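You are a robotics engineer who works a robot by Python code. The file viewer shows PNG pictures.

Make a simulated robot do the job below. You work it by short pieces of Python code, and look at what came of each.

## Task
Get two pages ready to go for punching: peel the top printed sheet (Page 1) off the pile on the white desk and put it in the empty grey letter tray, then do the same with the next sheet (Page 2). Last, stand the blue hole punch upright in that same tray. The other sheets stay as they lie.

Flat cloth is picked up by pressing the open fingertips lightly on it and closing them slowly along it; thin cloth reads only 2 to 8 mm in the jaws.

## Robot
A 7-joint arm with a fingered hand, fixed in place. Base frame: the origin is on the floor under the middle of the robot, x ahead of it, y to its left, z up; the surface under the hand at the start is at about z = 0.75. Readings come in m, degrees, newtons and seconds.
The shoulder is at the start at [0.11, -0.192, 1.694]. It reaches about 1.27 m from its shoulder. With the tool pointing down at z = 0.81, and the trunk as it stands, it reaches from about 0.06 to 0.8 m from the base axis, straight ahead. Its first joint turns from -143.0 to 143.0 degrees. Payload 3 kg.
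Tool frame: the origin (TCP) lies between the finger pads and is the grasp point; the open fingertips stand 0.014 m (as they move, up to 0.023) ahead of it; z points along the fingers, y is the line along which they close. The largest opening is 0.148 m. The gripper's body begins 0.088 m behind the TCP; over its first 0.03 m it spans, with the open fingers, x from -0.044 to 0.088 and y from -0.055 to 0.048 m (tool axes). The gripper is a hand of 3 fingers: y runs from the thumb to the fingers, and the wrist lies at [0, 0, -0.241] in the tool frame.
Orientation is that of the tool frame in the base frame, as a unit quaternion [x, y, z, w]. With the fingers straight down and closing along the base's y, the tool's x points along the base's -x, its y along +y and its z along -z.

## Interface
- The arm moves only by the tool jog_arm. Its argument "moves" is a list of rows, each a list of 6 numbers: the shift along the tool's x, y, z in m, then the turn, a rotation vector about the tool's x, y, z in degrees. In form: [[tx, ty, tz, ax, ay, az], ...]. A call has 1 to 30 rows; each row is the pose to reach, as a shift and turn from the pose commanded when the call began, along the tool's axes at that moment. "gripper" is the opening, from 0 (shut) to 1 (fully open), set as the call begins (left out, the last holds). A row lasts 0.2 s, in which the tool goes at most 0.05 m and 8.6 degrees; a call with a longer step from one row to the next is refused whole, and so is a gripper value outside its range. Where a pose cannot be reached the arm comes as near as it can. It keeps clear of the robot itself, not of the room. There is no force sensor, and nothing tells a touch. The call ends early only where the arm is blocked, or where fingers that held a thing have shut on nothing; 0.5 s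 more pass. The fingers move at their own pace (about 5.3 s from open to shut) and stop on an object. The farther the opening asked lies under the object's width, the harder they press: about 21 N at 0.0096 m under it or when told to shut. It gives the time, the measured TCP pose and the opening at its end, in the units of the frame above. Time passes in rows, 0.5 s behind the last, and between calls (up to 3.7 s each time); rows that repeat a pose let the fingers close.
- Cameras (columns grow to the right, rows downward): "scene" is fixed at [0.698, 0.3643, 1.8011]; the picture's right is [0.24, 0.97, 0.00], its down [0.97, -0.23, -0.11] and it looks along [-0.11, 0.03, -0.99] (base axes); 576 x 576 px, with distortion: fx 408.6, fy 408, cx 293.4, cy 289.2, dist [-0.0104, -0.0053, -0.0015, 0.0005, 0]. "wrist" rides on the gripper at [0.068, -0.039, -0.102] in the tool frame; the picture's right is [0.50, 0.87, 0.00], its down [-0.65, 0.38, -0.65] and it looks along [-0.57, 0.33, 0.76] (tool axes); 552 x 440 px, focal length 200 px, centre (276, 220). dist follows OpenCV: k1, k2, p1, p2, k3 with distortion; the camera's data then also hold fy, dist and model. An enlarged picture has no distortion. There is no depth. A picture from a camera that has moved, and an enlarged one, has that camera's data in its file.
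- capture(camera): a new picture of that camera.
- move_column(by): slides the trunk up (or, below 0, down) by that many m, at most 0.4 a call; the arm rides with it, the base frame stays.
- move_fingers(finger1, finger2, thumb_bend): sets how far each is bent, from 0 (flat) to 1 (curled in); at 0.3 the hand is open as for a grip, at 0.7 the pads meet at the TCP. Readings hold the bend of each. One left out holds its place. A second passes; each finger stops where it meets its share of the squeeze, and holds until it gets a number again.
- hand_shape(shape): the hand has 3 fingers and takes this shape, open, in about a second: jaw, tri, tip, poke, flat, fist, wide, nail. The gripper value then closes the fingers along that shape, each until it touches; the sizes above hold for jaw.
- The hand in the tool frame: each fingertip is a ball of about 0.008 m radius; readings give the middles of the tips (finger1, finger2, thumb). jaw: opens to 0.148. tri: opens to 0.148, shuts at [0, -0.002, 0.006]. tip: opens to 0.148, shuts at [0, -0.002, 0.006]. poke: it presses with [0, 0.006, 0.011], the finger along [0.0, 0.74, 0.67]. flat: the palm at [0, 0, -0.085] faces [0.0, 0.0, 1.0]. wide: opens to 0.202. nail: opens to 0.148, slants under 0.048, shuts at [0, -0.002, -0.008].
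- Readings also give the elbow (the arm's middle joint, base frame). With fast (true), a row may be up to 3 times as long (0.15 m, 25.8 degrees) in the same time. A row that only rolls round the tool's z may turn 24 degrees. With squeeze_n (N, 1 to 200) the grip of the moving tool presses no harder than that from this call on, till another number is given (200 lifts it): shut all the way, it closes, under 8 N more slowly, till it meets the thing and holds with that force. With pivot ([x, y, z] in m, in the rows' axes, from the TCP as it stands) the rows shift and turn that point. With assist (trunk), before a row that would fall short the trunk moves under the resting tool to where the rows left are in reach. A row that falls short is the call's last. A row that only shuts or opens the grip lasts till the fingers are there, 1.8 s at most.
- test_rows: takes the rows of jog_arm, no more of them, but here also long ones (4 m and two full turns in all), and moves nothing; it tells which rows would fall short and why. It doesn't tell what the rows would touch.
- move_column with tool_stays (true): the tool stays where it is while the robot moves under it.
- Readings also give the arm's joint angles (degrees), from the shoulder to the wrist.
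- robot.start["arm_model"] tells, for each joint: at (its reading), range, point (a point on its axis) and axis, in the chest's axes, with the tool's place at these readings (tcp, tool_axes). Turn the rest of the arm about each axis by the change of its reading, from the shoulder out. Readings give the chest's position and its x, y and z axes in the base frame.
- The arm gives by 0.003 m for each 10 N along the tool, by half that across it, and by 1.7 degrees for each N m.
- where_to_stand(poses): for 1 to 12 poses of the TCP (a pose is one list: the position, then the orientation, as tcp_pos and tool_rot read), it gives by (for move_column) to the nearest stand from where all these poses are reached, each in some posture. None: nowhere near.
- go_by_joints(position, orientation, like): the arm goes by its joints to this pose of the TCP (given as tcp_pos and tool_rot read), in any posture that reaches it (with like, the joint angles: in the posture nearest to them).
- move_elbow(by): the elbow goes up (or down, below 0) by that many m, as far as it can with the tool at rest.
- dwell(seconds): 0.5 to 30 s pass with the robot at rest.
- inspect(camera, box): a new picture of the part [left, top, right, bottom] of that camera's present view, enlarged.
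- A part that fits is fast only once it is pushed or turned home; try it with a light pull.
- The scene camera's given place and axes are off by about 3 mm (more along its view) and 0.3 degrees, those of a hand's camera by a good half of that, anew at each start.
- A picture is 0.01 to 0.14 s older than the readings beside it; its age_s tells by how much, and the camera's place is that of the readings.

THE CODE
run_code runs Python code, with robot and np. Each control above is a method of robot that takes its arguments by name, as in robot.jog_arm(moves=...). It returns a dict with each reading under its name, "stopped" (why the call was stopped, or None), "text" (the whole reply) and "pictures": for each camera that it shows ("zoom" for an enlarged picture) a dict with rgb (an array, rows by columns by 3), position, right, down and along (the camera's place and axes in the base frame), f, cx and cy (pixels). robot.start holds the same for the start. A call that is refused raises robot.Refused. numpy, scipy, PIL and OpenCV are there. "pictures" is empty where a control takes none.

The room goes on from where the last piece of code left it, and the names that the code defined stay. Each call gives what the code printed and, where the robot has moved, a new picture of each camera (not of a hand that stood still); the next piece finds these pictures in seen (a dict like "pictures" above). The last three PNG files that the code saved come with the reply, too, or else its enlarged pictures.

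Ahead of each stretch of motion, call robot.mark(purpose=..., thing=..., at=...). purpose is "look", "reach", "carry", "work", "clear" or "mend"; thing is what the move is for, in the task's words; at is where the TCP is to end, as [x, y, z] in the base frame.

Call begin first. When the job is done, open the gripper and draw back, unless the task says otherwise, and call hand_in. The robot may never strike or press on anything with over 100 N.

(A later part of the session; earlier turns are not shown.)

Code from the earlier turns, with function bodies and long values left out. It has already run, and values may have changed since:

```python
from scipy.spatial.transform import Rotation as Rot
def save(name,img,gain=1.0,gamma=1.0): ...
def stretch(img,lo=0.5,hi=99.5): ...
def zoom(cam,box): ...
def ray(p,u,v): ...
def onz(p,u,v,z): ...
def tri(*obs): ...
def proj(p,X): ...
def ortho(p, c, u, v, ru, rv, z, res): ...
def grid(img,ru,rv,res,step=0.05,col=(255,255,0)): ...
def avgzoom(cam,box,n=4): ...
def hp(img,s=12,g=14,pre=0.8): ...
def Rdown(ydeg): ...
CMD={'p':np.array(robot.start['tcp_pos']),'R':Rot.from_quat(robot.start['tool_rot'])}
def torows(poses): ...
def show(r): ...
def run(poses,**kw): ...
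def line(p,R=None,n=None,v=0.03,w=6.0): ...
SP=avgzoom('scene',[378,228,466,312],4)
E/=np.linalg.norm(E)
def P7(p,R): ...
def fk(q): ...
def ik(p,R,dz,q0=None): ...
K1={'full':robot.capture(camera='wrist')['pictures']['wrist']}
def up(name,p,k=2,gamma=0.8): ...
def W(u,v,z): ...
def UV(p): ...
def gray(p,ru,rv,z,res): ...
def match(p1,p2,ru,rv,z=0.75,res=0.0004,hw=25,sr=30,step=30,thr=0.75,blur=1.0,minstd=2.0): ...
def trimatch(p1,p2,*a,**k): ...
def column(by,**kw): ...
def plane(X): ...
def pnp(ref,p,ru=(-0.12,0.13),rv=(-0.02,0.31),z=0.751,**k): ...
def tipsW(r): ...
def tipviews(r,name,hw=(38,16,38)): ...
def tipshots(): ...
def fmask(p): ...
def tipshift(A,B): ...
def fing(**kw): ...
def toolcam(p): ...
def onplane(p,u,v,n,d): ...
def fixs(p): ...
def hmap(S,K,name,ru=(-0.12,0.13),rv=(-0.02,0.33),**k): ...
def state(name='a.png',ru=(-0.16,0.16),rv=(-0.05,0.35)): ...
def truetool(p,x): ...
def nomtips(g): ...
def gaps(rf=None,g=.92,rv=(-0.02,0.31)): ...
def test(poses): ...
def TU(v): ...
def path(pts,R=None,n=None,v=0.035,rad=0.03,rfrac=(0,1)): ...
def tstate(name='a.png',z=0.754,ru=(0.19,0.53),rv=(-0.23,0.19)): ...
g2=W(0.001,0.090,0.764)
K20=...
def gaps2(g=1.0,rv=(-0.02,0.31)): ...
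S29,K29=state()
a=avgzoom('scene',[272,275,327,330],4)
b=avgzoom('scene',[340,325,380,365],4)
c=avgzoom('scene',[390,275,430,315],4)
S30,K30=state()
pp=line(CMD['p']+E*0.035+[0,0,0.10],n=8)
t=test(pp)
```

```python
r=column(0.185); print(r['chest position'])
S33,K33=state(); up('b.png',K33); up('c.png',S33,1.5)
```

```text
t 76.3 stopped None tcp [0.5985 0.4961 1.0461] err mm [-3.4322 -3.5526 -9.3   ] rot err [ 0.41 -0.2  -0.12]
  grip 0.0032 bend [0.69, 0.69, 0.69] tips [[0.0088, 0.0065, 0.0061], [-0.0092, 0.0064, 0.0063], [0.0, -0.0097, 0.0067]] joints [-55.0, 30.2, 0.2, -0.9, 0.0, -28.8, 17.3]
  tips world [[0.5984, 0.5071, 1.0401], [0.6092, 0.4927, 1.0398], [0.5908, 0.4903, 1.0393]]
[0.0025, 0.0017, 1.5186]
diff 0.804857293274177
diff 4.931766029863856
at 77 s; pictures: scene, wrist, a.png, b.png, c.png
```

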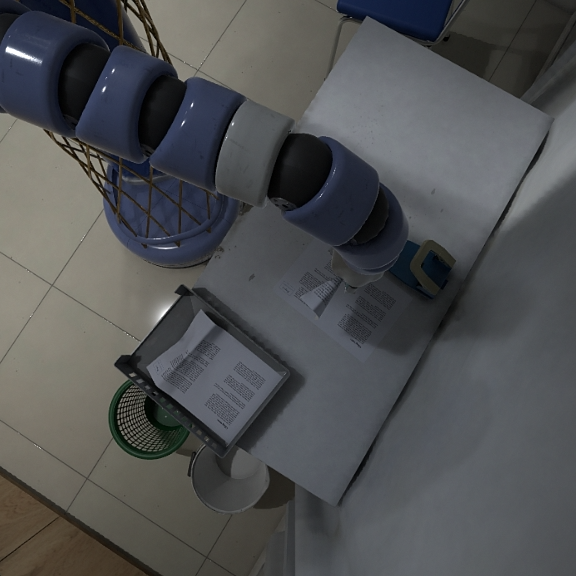

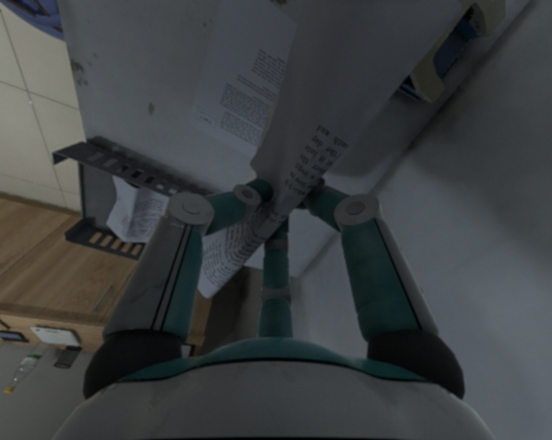

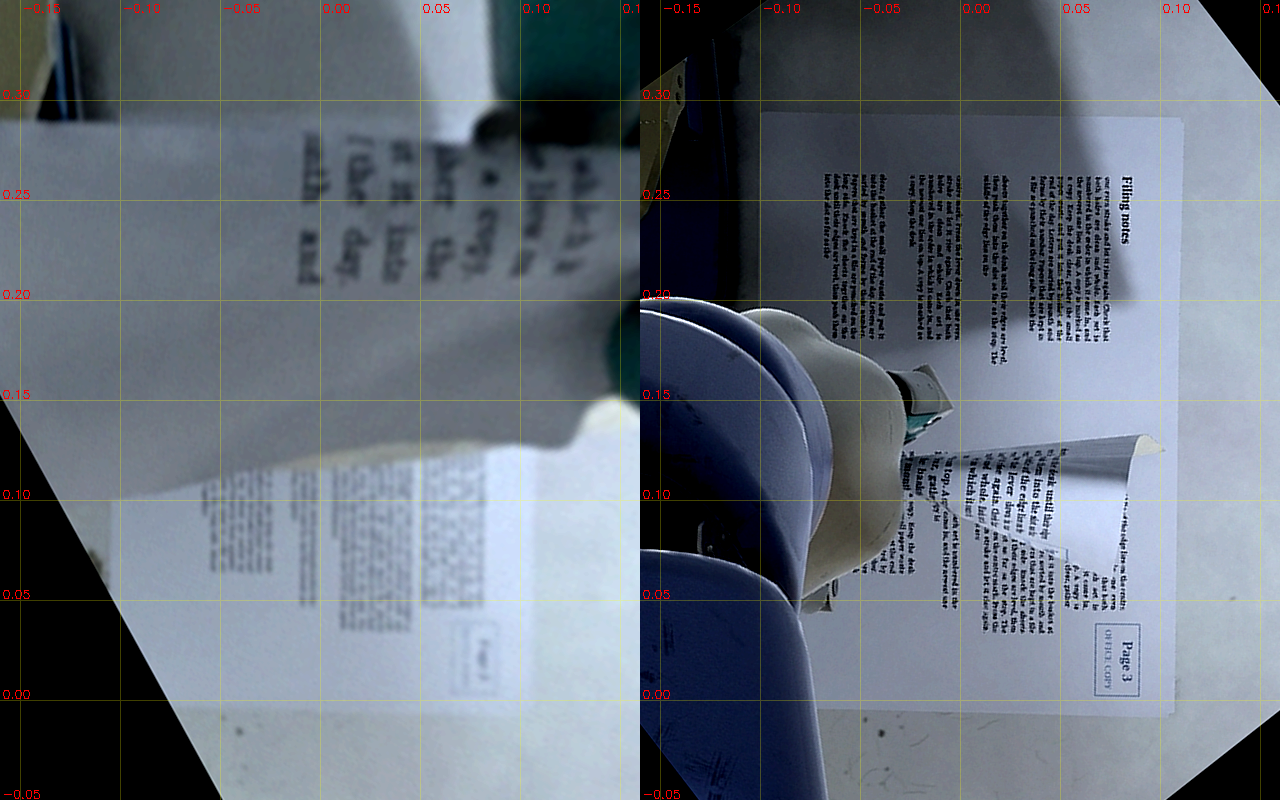

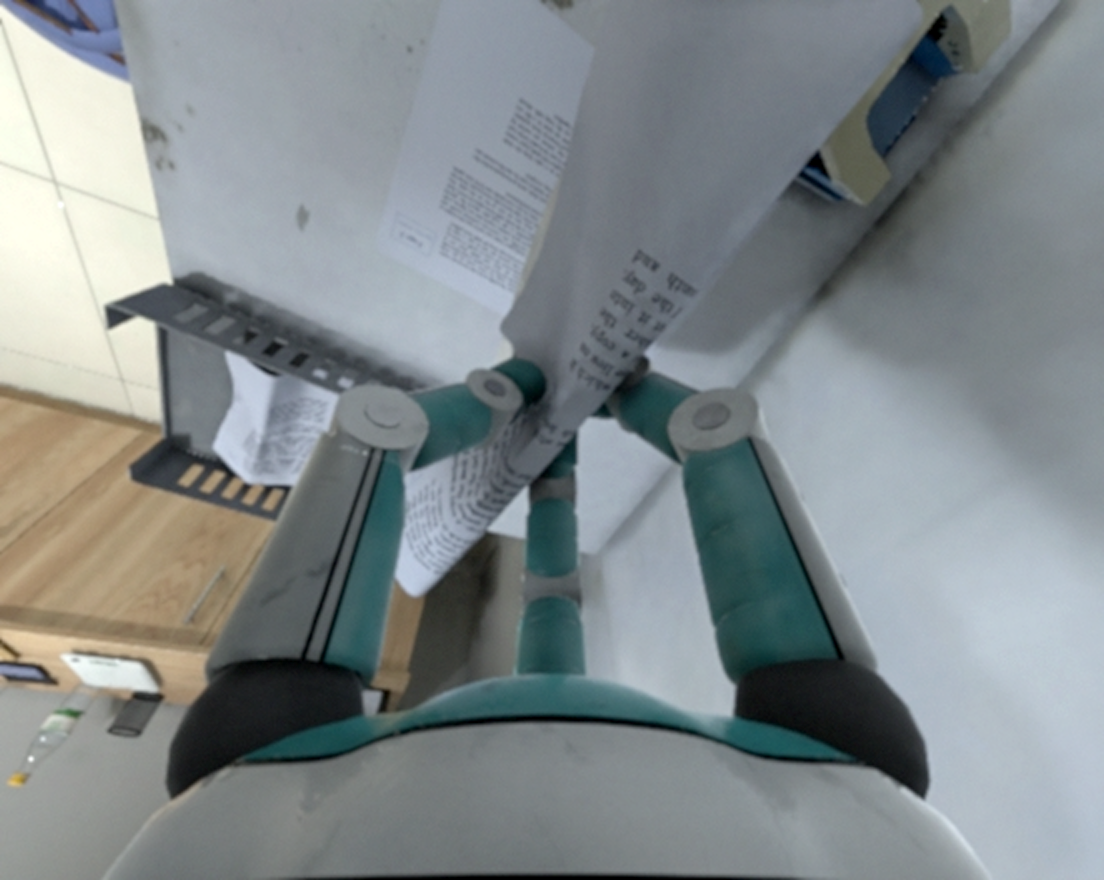

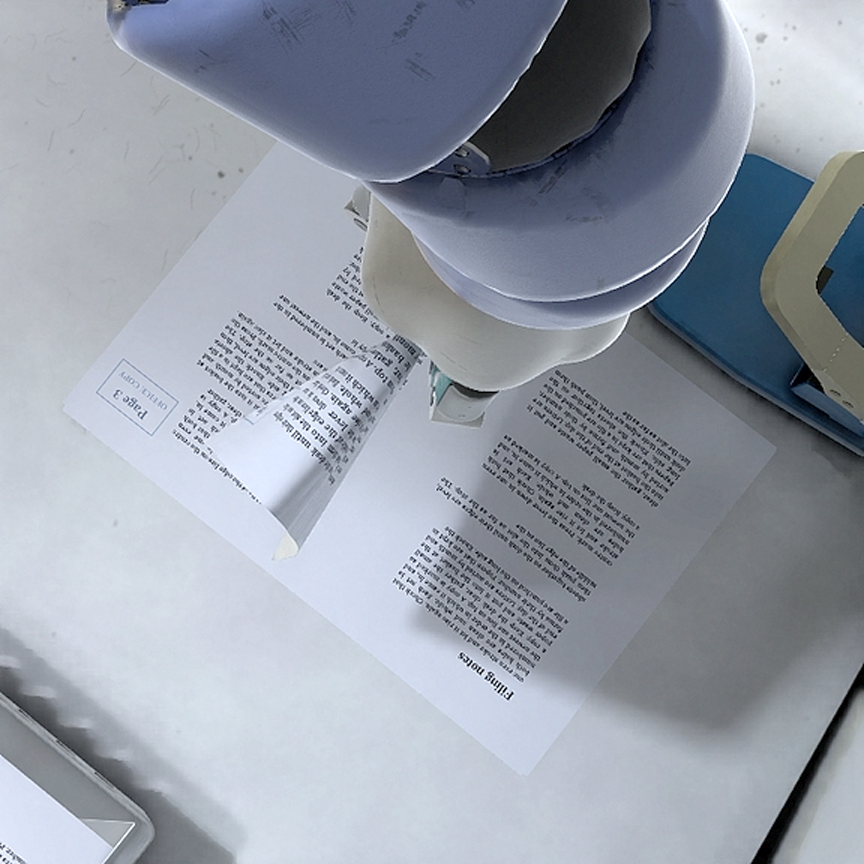

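```python
CMD['p']=np.array(r['tcp_pos'])+[0,0.0012,0]
def Rtilt(yaw,fw):
    a=np.radians(yaw); l=np.array([-np.sin(a),np.cos(a),0]); return Rot.from_rotvec(-l*np.radians(fw))*Rdown(yaw)
print(Rtilt(33,15).apply([0,0,1]))
pp=path([W(TU(0.07)-0.001,0.07,1.042),W(TU(0.07)-0.001,0.07,1.003)],Rtilt(32.5,15),v=0.03,rad=0.02,rfrac=(0,0.85))
t=test(pp)
if 'every row is in reach' in t:
    r=run(pp)
    S34,K34=tstate(z=0.818); up('b.png',K34)
    c=avgzoom('scene',[165,330,295,460],3); up('c.png',c,1.6,gamma=0.7)
```

```text
[ 0.2171  0.141  -0.9659]
would fall short: row 12, 13, 14, 15, 16, 17, 18 (row 12: joint 2, 3 at its end (1 is at the shoulder); short by 0.029 m and 2.0 degrees; another posture of the arm reaches the last pose; with assist the robot looks for a place from which the rows are in reach)
fingertips at the last pose, as now bent (base frame): [[0.785, 0.192, 0.998], [0.794, 0.177, 0.998], [0.777, 0.176, 0.993]]
at 77 s; pictures: scene, wrist
```

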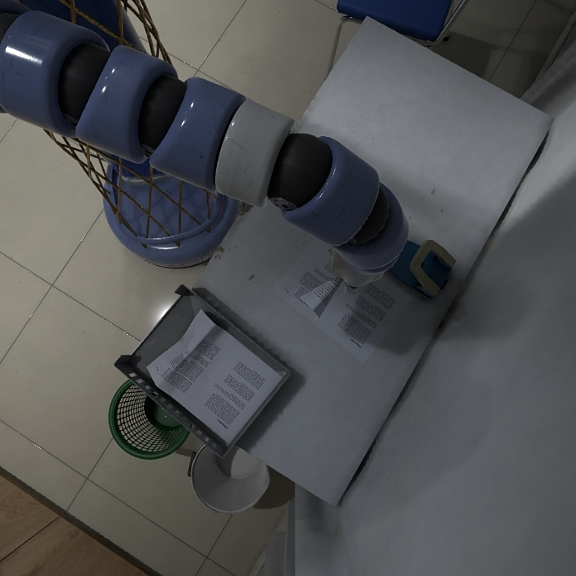

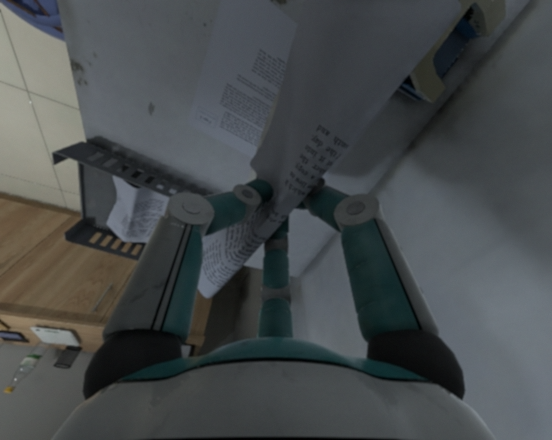

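```python
for fw,v0 in ((0,0.115),(6,0.105),(10,0.10)):
    pp=path([W(TU(v0),v0,1.042),W(TU(v0),v0,1.003)],Rtilt(32.5,fw),n=16,rad=0.02,rfrac=(0,0.85))
    pp+=[(W(TU(v),v,0.754+h),Rtilt(32.5,fw*k)) for v,h,k in ((v0,0.2,1),(0.05,0.17,.6),(0,0.13,.2),(-0.05,0.10,0),(-0.095,0.085,0),(-0.08,0.06,0),(-0.04,0.05,0))]
    print(fw); t=test(pp)
```

```text
0
every row is in reach
fingertips at the last pose, as now bent (base frame): [[0.697, 0.126, 0.796], [0.707, 0.111, 0.796], [0.689, 0.11, 0.795]]
6
every row is in reach
fingertips at the last pose, as now bent (base frame): [[0.697, 0.126, 0.796], [0.707, 0.111, 0.796], [0.689, 0.11, 0.795]]
10
every row is in reach
fingertips at the last pose, as now bent (base frame): [[0.697, 0.126, 0.796], [0.707, 0.111, 0.796], [0.689, 0.11, 0.795]]
at 77 s; pictures: scene, wrist
```

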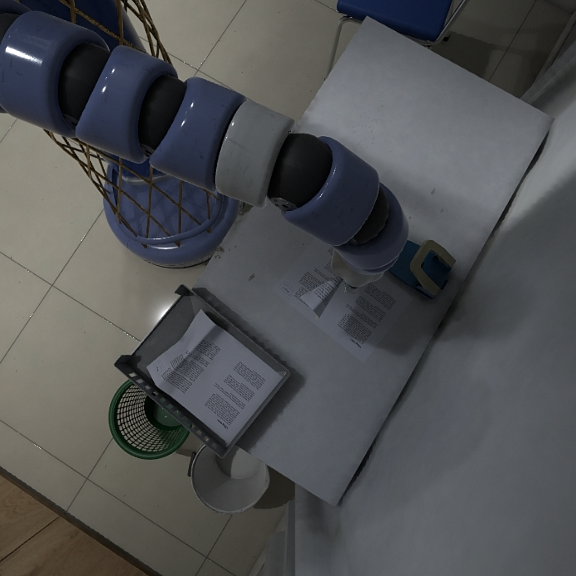

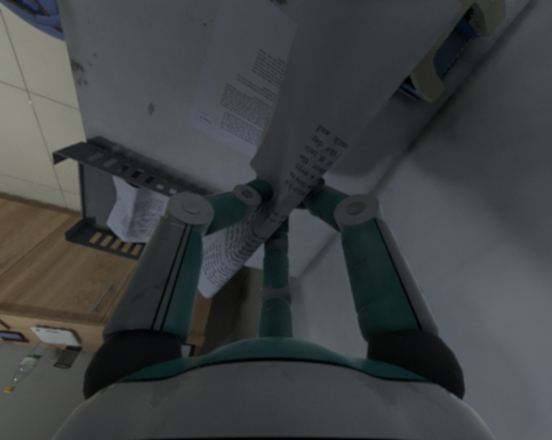

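```python
pp=path([W(TU(0.1)-0.001,0.10,1.042),W(TU(0.1)-0.001,0.10,1.005)],Rtilt(32.5,8),v=0.03,rad=0.02,rfrac=(0,0.85))
t=test(pp)
if 'every row is in reach' in t:
    r=run(pp)
    S34,K34=tstate(z=0.818); up('b.png',K34)
    c=avgzoom('scene',[165,330,295,460],3); up('c.png',c,1.6,gamma=0.7)
```

```text
every row is in reach
fingertips at the last pose, as now bent (base frame): [[0.808, 0.21, 1.0], [0.818, 0.195, 0.999], [0.8, 0.194, 0.996]]
t 80.9 stopped None tcp [0.8073 0.1977 1.0037] err mm [-0.6068 -2.9709 -1.3   ] rot err [ 0.37 -0.26 -0.04]
  grip 0.0032 bend [0.69, 0.69, 0.69] tips [[0.0096, 0.0048, 0.0058], [-0.0085, 0.0056, 0.0061], [0.0, -0.0098, 0.0059]] joints [-70.0, 31.8, 28.6, -5.1, -1.6, -21.5, -19.1]
  tips world [[0.8069, 0.2088, 0.9987], [0.8173, 0.194, 0.9985], [0.7998, 0.193, 0.9964]]
diff 0.8078774032278807
diff 6.083886418533158
diff 0.8055525414737654
at 81 s; pictures: scene, wrist, a.png, b.png, c.png
```

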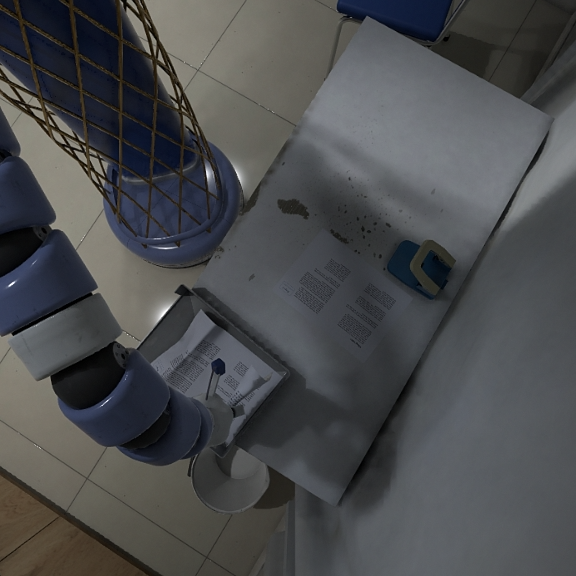

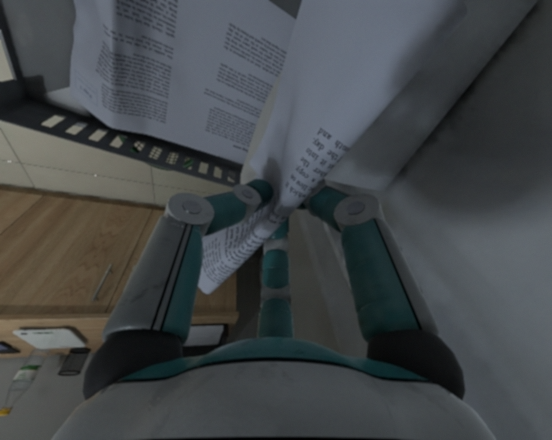

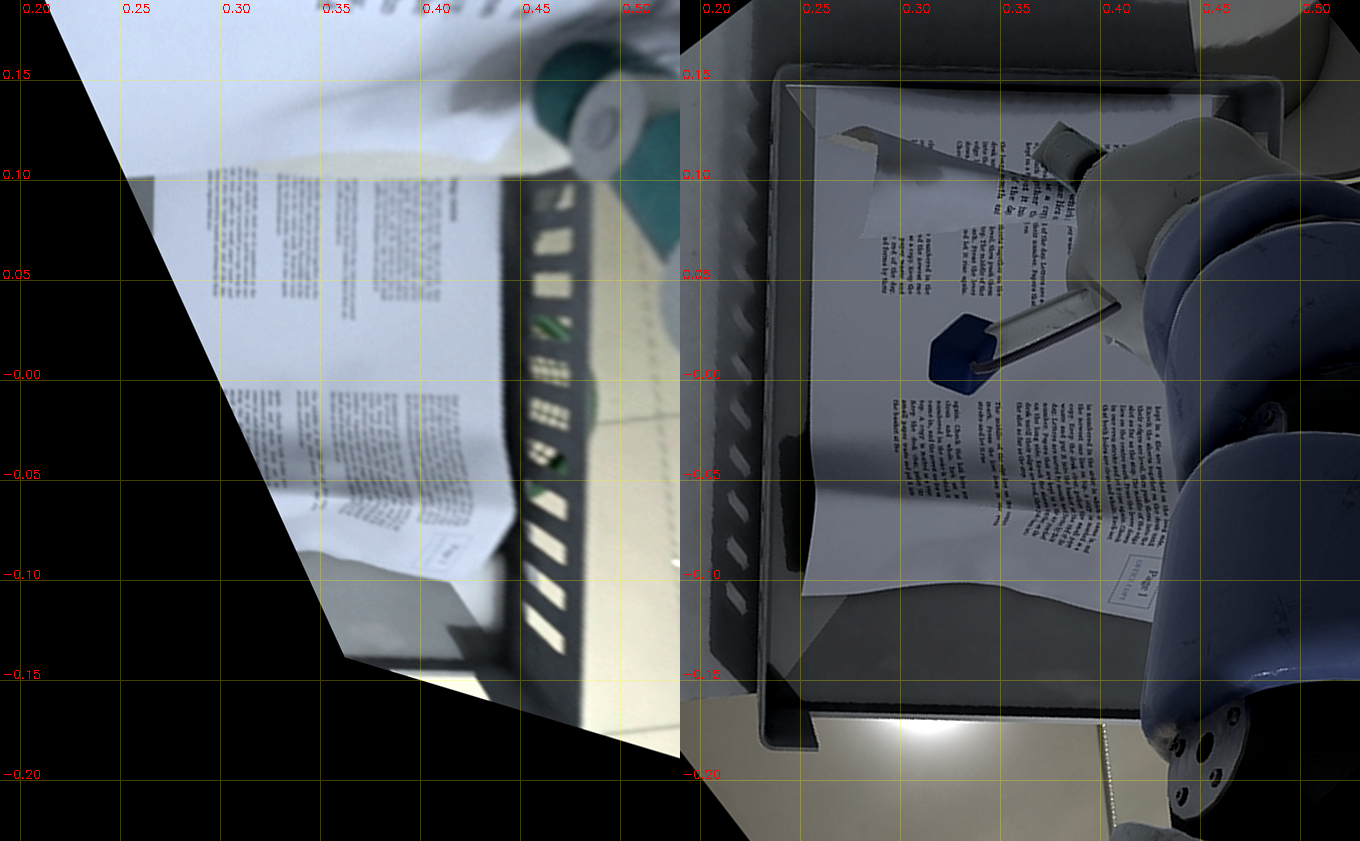

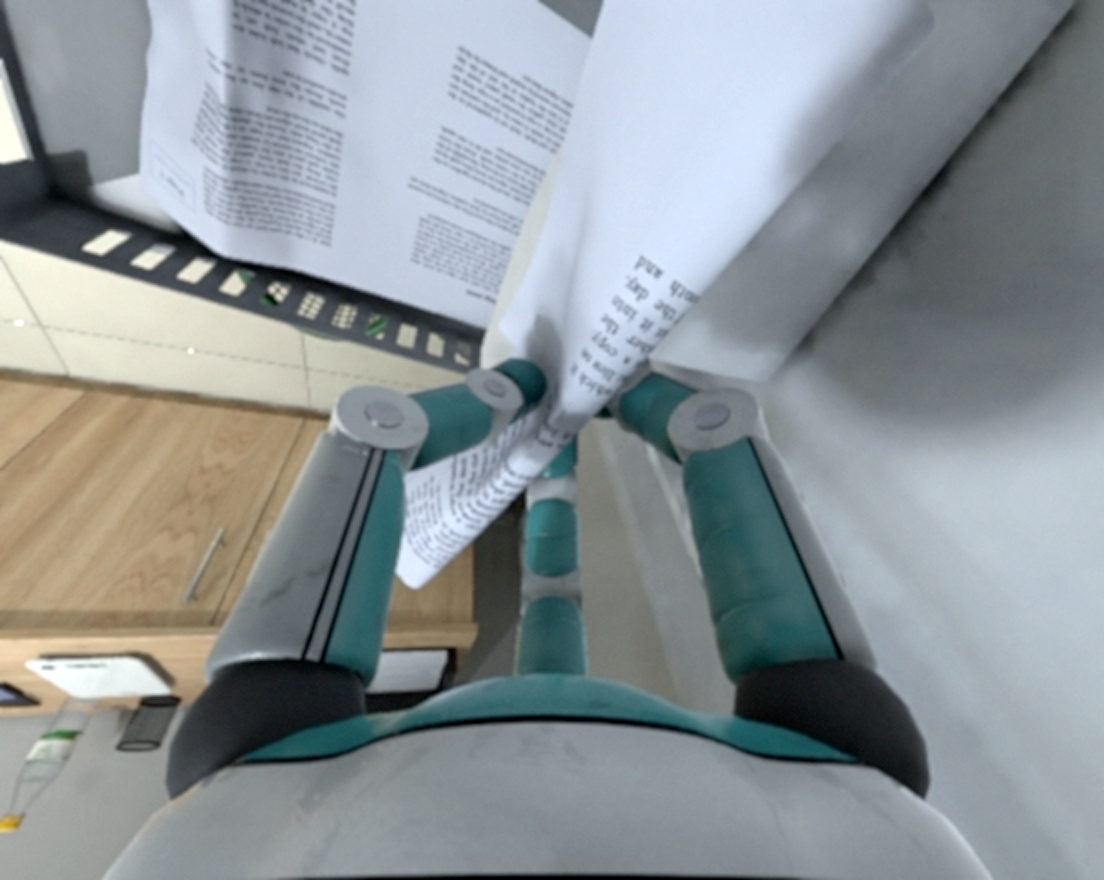

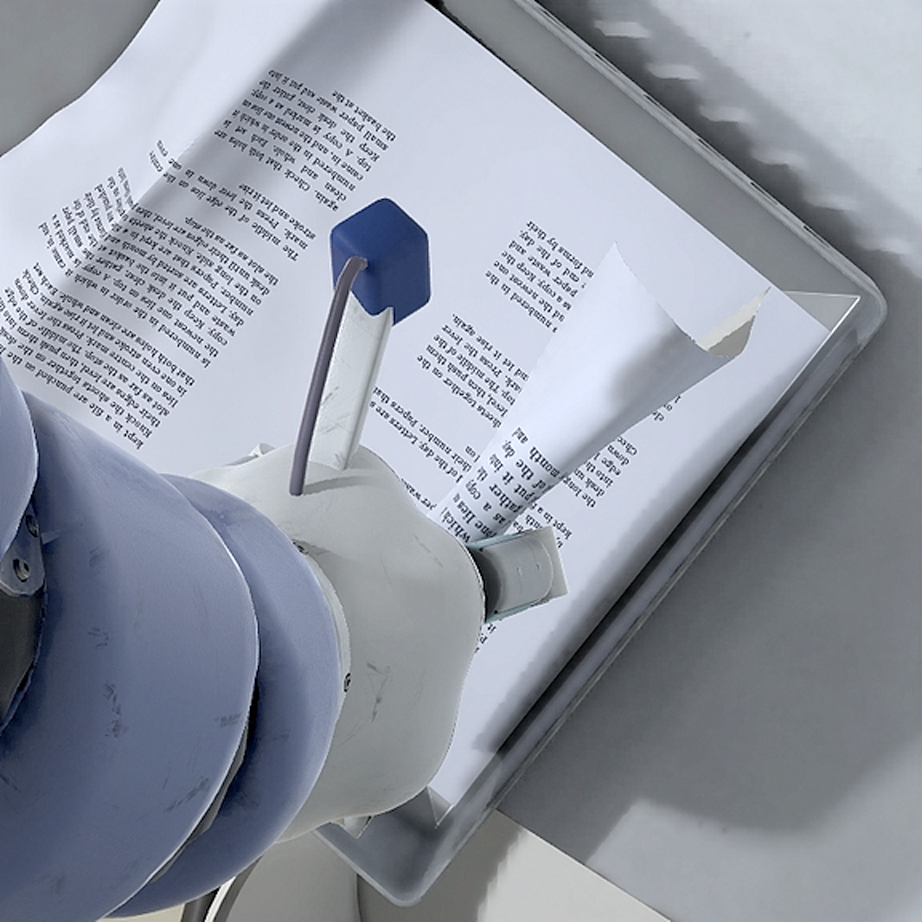

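```python
lay=[W(TU(v)-0.002,v,0.754+h) for v,h in ((0.108,0.190),(0.045,0.168),(-0.010,0.125),(-0.05,0.095),(-0.085,0.082))]
pp=path(lay,Rtilt(33,0),v=0.024,rad=0.012,rfrac=(0.35,1))
t=test(pp)
if 'every row is in reach' in t:
    r=run(pp)
    S35,K35=tstate(); up('b.png',K35)
```

```text
every row is in reach
fingertips at the last pose, as now bent (base frame): [[0.659, 0.1, 0.828], [0.669, 0.086, 0.828], [0.651, 0.084, 0.828]]
t 84.8 stopped None tcp [0.6606 0.0888 0.8327] err mm [ 0.781  -0.8592 -3.3   ] rot err [ 0.55 -0.43 -0.23]
  grip 0.0032 bend [0.69, 0.69, 0.69] tips [[0.0092, 0.0062, 0.0066], [-0.0085, 0.0056, 0.0061], [-0.0002, -0.0105, 0.0071]] joints [-72.4, 32.7, 35.8, -14.2, -12.3, -12.0, -21.9]
  tips world [[0.6609, 0.1, 0.8262], [0.67, 0.0847, 0.8266], [0.6519, 0.083, 0.8255]]
diff 0.801292639210391
diff 4.737785463328942
at 85 s; pictures: scene, wrist, a.png, b.png
```

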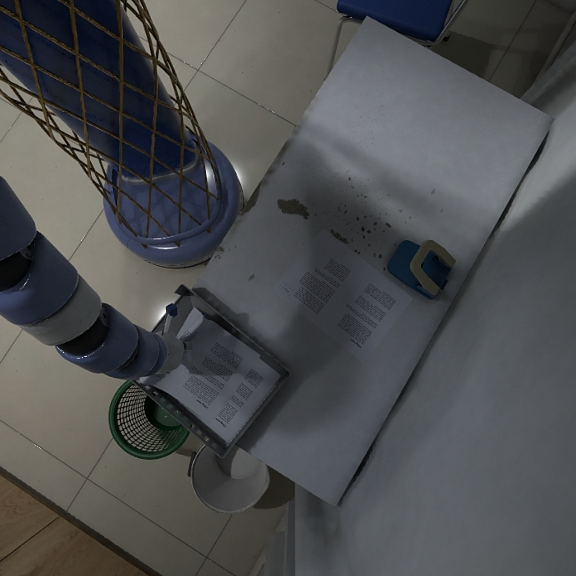

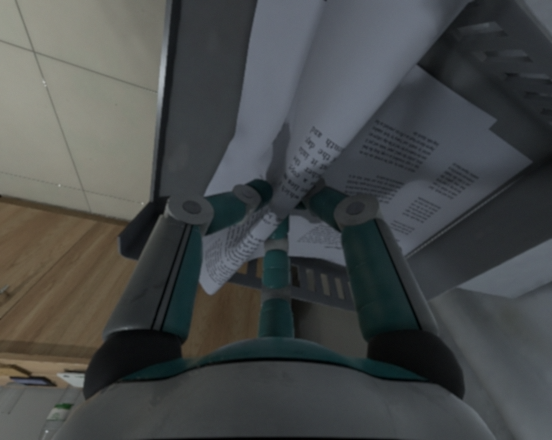

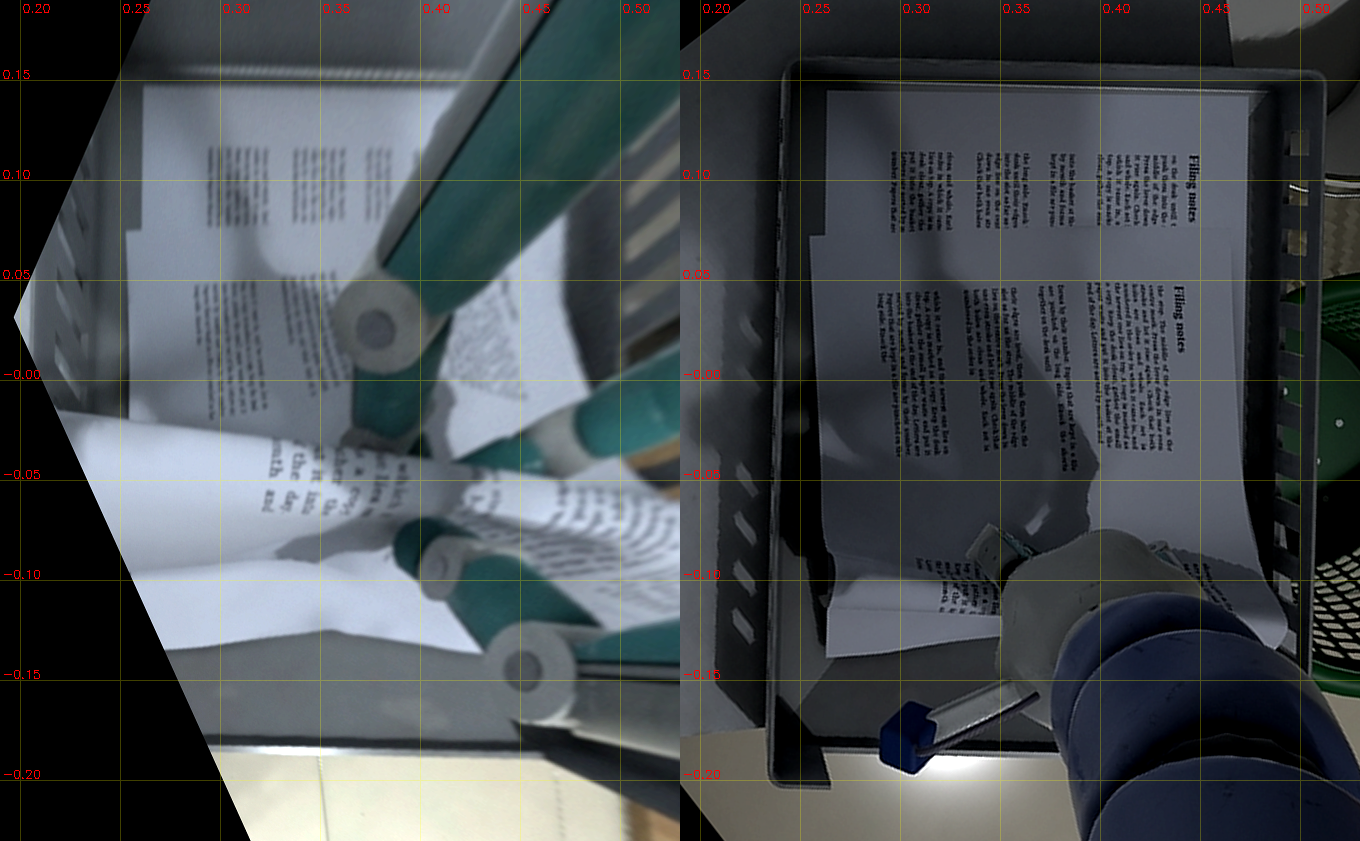

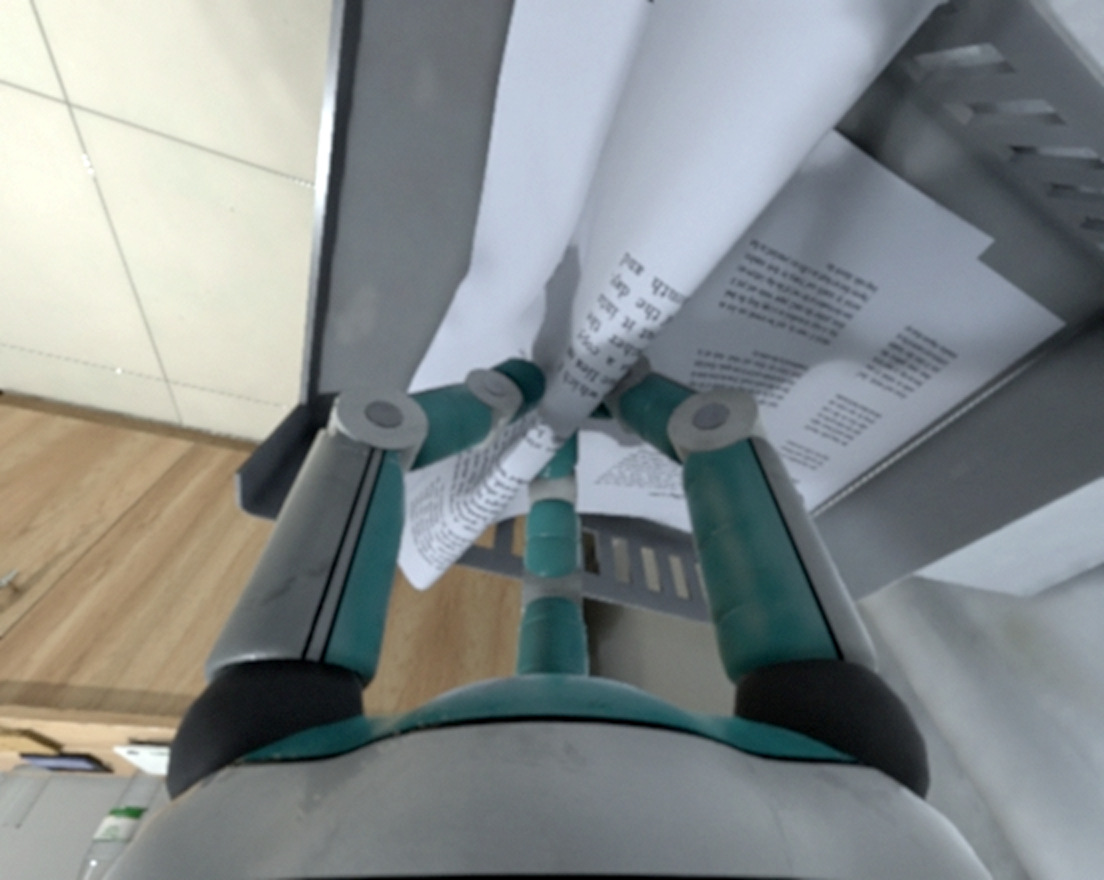

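```python
RT2=Rdown(31.3)
lay=[W(TU(v)+du,v,0.754+h) for v,h,du in ((-0.08,0.058,-0.001),(-0.04,0.052,0.001))]
pp=path(lay,RT2,n=7,rad=0.012)
r=run(pp)
S36,K36=tstate(); up('b.png',K36)
```

```text
t 86.6 stopped None tcp [0.6967 0.1142 0.8051] err mm [-0.8569 -0.3049 -0.9   ] rot err [ 0.14 -0.21  0.03]
  grip 0.0033 bend [0.69, 0.69, 0.69] tips [[0.0096, 0.005, 0.0059], [-0.0085, 0.0056, 0.0061], [-0.0002, -0.0105, 0.0071]] joints [-66.6, 28.8, 27.1, -10.9, 4.4, -14.7, -22.1]
  tips world [[0.696, 0.125, 0.7992], [0.7059, 0.1099, 0.799], [0.6879, 0.1086, 0.798]]
diff 0.8002055603780864
diff 0.9461160518225735
at 87 s; pictures: scene, wrist, a.png, b.png
```

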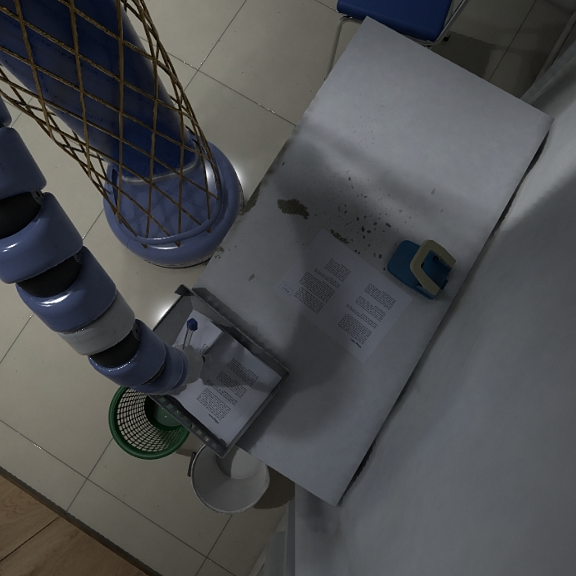

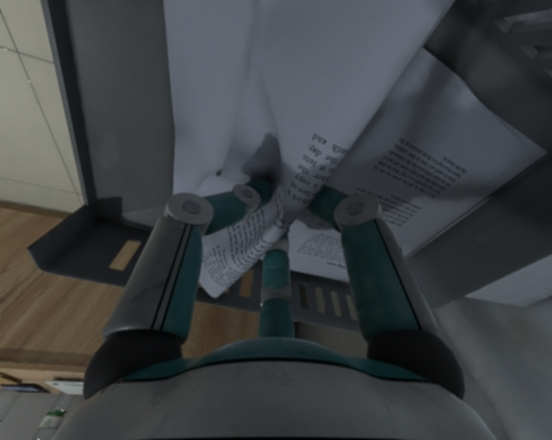

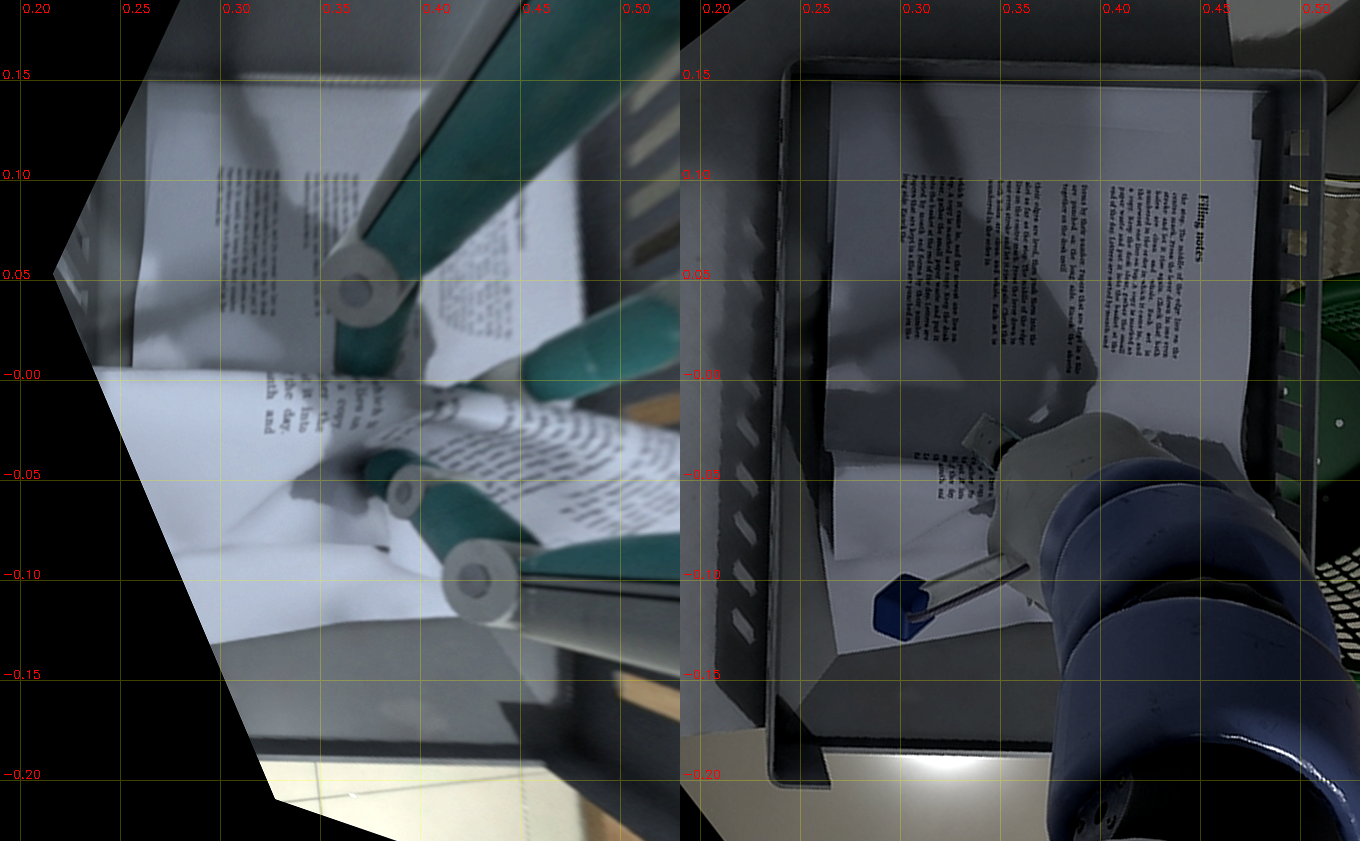

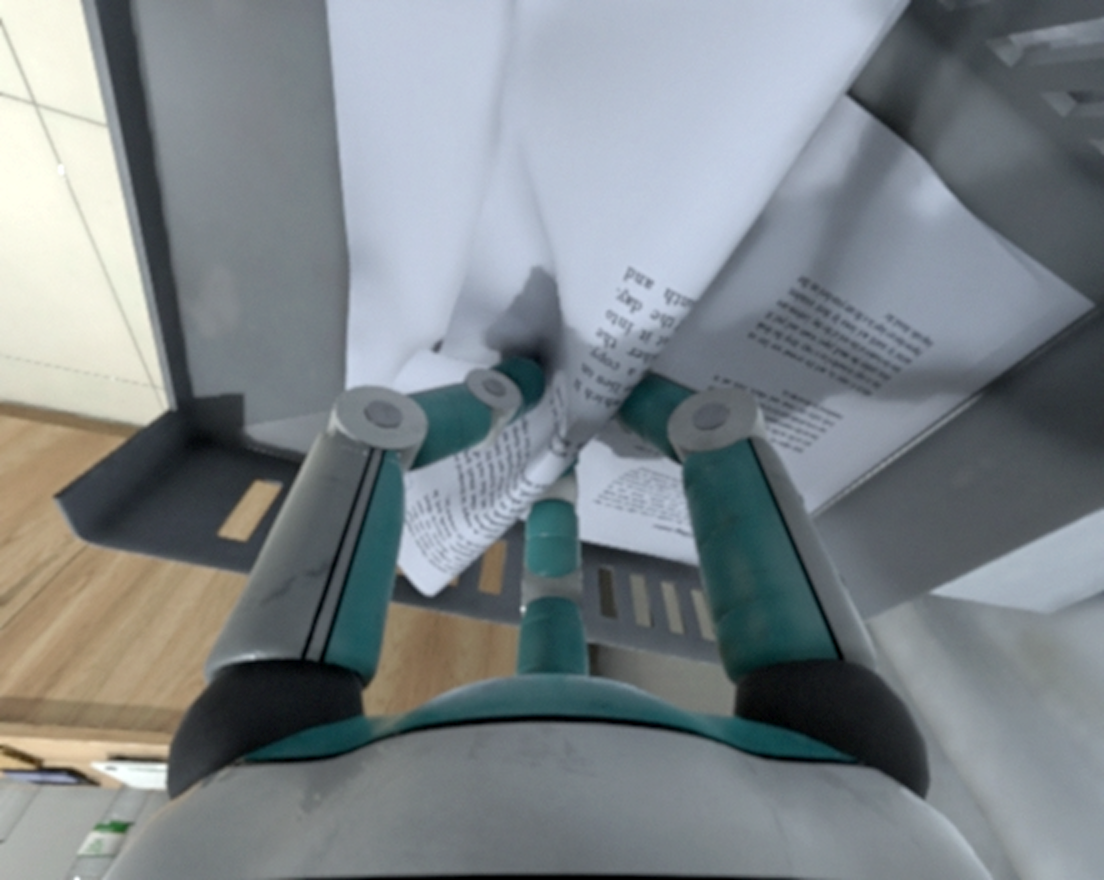

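```python
SPf=fixs(SP); A1=K1['punch']; A2=K20['punch']
pts={'Rbend_o':((496,632),(478,740),(735,722)),'Rbend_i':((545,554),(572,625),(865,600)),'Lbend_i':((687,322),(888,253),None),'Lbend_o':((733,245),(1022,97),None),
'Rend_o':((638,767),(545,807),(755,781)),'Rend_i':((688,690),(631,712),(871,680)),'Lend_i':((822,464),(912,399),None),'Lend_o':((868,386),(1031,265),None),
'Rh_o':((423,671),(338,672),(507,635)),'Rh_i':((455,618),(393,602),(573,558)),'Lh_i':((604,380),None,(919,168)),'Lh_o':((638,324),None,(1017,62)),
'lab':((516,415),(530,322),(760,249)),'lab2':(None,(410,485),(603,431))}
PP={}
for k,(a,b,c) in pts.items():
    obs=[]
    if a: obs.append((SPf,a[0]/1.7,a[1]/1.7))
    if b: obs.append((A1,b[0]/2,b[1]/2))
    if c: obs.append((A2,c[0]/2,c[1]/2))
    X,e=tri(*obs); PP[k]=X; print(k,X,np.round(e,4))
pu=(PP['Rend_o']-PP['Lend_o'])+(PP['Rbend_o']-PP['Lbend_o'])+(PP['Rh_o']-PP['Lh_o']); pu[2]=0; pu/=np.linalg.norm(pu); pv=np.array([-pu[1],pu[0],0])
PO=(PP['Rend_o']+PP['Lend_o'])/2; PO[2]=0
print(pu,pv,np.degrees(np.arctan2(pv[1],pv[0])),PO)
def PF(X): X=np.array(X); return np.stack([(X-PO)@pu,(X-PO)@pv,X[...,2]],-1)
def PW(a,b,z): return PO+pu*a+pv*b+np.array([0,0,z])
for k in PP: print(k,PF(PP[k]))
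```

```text
Rbend_o [0.6428 0.6884 0.8384] [0.0006 0.0008 0.0004]
Rbend_i [0.6287 0.704  0.8375] [0.0001 0.0003 0.0002]
Lbend_i [0.5877 0.7472 0.8376] [0.0005 0.0005]
Lbend_o [0.5737 0.7616 0.8383] [0.0002 0.0002]
Rend_o [0.6777 0.7213 0.8063] [0.0008 0.0005 0.0003]
Rend_i [0.6637 0.7371 0.8061] [0.0005 0.0006 0.0002]
Lend_i [0.6224 0.78   0.8061] [0.0007 0.0007]
Lend_o [0.6078 0.7953 0.8057] [0.0004 0.0004]
Rh_o [0.6442 0.6928 0.7701] [0.0007 0.0004 0.0004]
Rh_i [0.6338 0.7044 0.7688] [0.0001 0.0002 0.0001]
Lh_i [0.5885 0.7536 0.7667] [0.0001 0.0001]
Lh_o [0.5781 0.7643 0.7676] [0.0005 0.0005]
lab [0.5914 0.7323 0.7633] [0.0006 0.0005 0.0001]
lab2 [0.6125 0.7093 0.7641] [0.0002 0.0002]
[ 0.6842 -0.7293  0.    ] [0.7293 0.6842 0.    ] 43.17120675217064 [0.6427 0.7583 0.    ]
Rbend_o [ 0.051  -0.0478  0.8384]
Rbend_i [ 0.03   -0.0474  0.8375]
Lbend_i [-0.0296 -0.0477  0.8376]
Lbend_o [-0.0496 -0.0481  0.8383]
Rend_o [0.0509 0.0002 0.8063]
Rend_i [0.0298 0.0008 0.8061]
Lend_i [-0.0297  0.      0.8061]
Lend_o [-0.0509 -0.0002  0.8057]
Rh_o [ 0.0487 -0.0438  0.7701]
Rh_i [ 0.0332 -0.0434  0.7688]
Lh_i [-0.0337 -0.0428  0.7667]
Lh_o [-0.0486 -0.0431  0.7676]
lab [-0.0161 -0.0552  0.7633]
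lab2 [ 0.015  -0.0556  0.7641]
at 87 s; pictures: none, as the robot has not moved
```

```python
def onsym(p,u,v,a):  # pixel onto the plane at lateral offset a in the punch frame
    o,d=ray(p,u,v); t=(a-(o-PO)@pu)/(d@pu); return PF(o+t*d)
# outer right side face of the lever in the close wrist view
for q in [(735,722),(745,640),(748,610),(678,700),(679,600),(640,700),(755,781)]: print(q,onsym(A2,q[0]/2,q[1]/2,0.051))
for q in [(478,740),(443,630),(398,610),(440,728)]: print('A1',q,onsym(A1,q[0]/2,q[1]/2,0.051))
def edge2(obs):
    # straight edge along pu, one pixel on it in each view -> (b,z)
    A=[];B=[]
    for p,u,v in obs:
        o,d=ray(p,u,v); o2=PF(o)[1:]; d2=np.array([d@pv,d[2]]); n=np.array([-d2[1],d2[0]])/np.linalg.norm(d2); A.append(n); B.append(n@o2)
    x=np.linalg.lstsq(np.array(A),np.array(B),rcond=None)[0]; return x,(np.array(A)@x-B)
print('bar top front',edge2([(SPf,470/1.7,282/1.7),(A1,690/2,255/2),(A2,950/2,377/2)]))
print('bar bottom front',edge2([(SPf,440/1.7,272/1.7),(A1,620/2,252/2),(A2,900/2,322/2)]))
print('bar top rear',edge2([(SPf,530/1.7,347/1.7),(A1,700/2,346/2),(A2,1000/2,393/2)]))
ru=(-0.08,0.08); rv=(-0.17,0.03)
ims=[grid(stretch(ortho(p,PO,pu,pv,ru,rv,z,0.0003)),ru,rv,0.0003,0.02) for p,z in ((SPf,.763),(A1,.763),(SPf,.86))]
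save('a.png',np.hstack(ims),gamma=0.7)
```

```text
(735, 722) [ 0.051  -0.0491  0.8394]
(745, 640) [ 0.051  -0.1032  0.8834]
(748, 610) [ 0.051  -0.1172  0.8947]
(678, 700) [ 0.051  -0.0507  0.8276]
(679, 600) [ 0.051  -0.1135  0.8804]
(640, 700) [ 0.051  -0.0383  0.8073]
(755, 781) [0.051  0.0016 0.8048]
A1 (478, 740) [ 0.051  -0.0423  0.8305]
A1 (443, 630) [ 0.051  -0.1131  0.9084]
A1 (398, 610) [ 0.051  -0.1166  0.9   ]
A1 (440, 728) [ 0.051  -0.0392  0.812 ]
bar top front (array([-0.0961,  0.8681]), array([ 0.    , -0.0001,  0.0001]))
bar bottom front (array([-0.1014,  0.8597]), array([-0.0001,  0.0001, -0.0001]))
bar top rear (array([-0.0764,  0.8556]), array([-0.,  0., -0.]))
at 87 s; pictures: a.png
```

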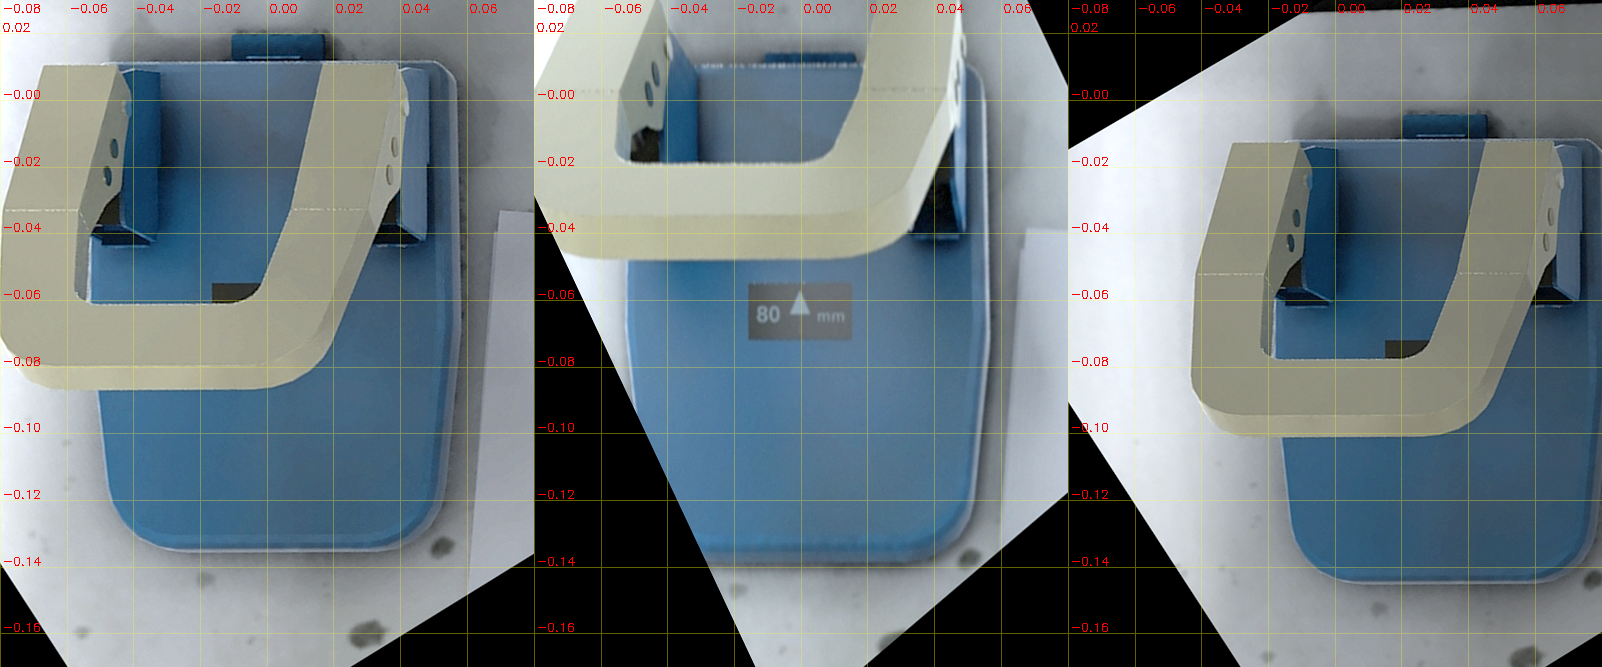

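```python
pe=CMD['p'].copy()
robot.mark(purpose='clear',thing='next sheet (Page 2)',at=list(map(float,pe+[0,0,0.085])))
rows=[(pe+[0,0,dz],RT2) for dz in (0,0,0,0,0,0.0005,0.002,0.005,0.011,0.02,0.033,0.05,0.067,0.08,0.085)]
r=run(rows,gripper=0.56)
S37,K37=tstate(); up('b.png',K37)
```

```text
t 91.2 stopped None tcp [0.6965 0.1128 0.8906] err mm [-1.0569 -1.7049 -0.4   ] rot err [ 0.09 -0.31  0.13]
  grip 0.0823 bend [0.48, 0.48, 0.48] tips [[0.0427, 0.0249, 0.0059], [-0.0428, 0.0255, 0.0065], [0.0, -0.0493, 0.0053]] joints [-74.1, 33.4, 35.5, -11.6, -13.0, -15.8, -19.2]
  tips world [[0.6955, 0.1622, 0.8848], [0.7406, 0.0896, 0.8843], [0.6545, 0.0871, 0.885]]
diff 0.8026107976466049
diff 0.8896670509442248
at 91 s; pictures: scene, wrist, a.png, b.png
```

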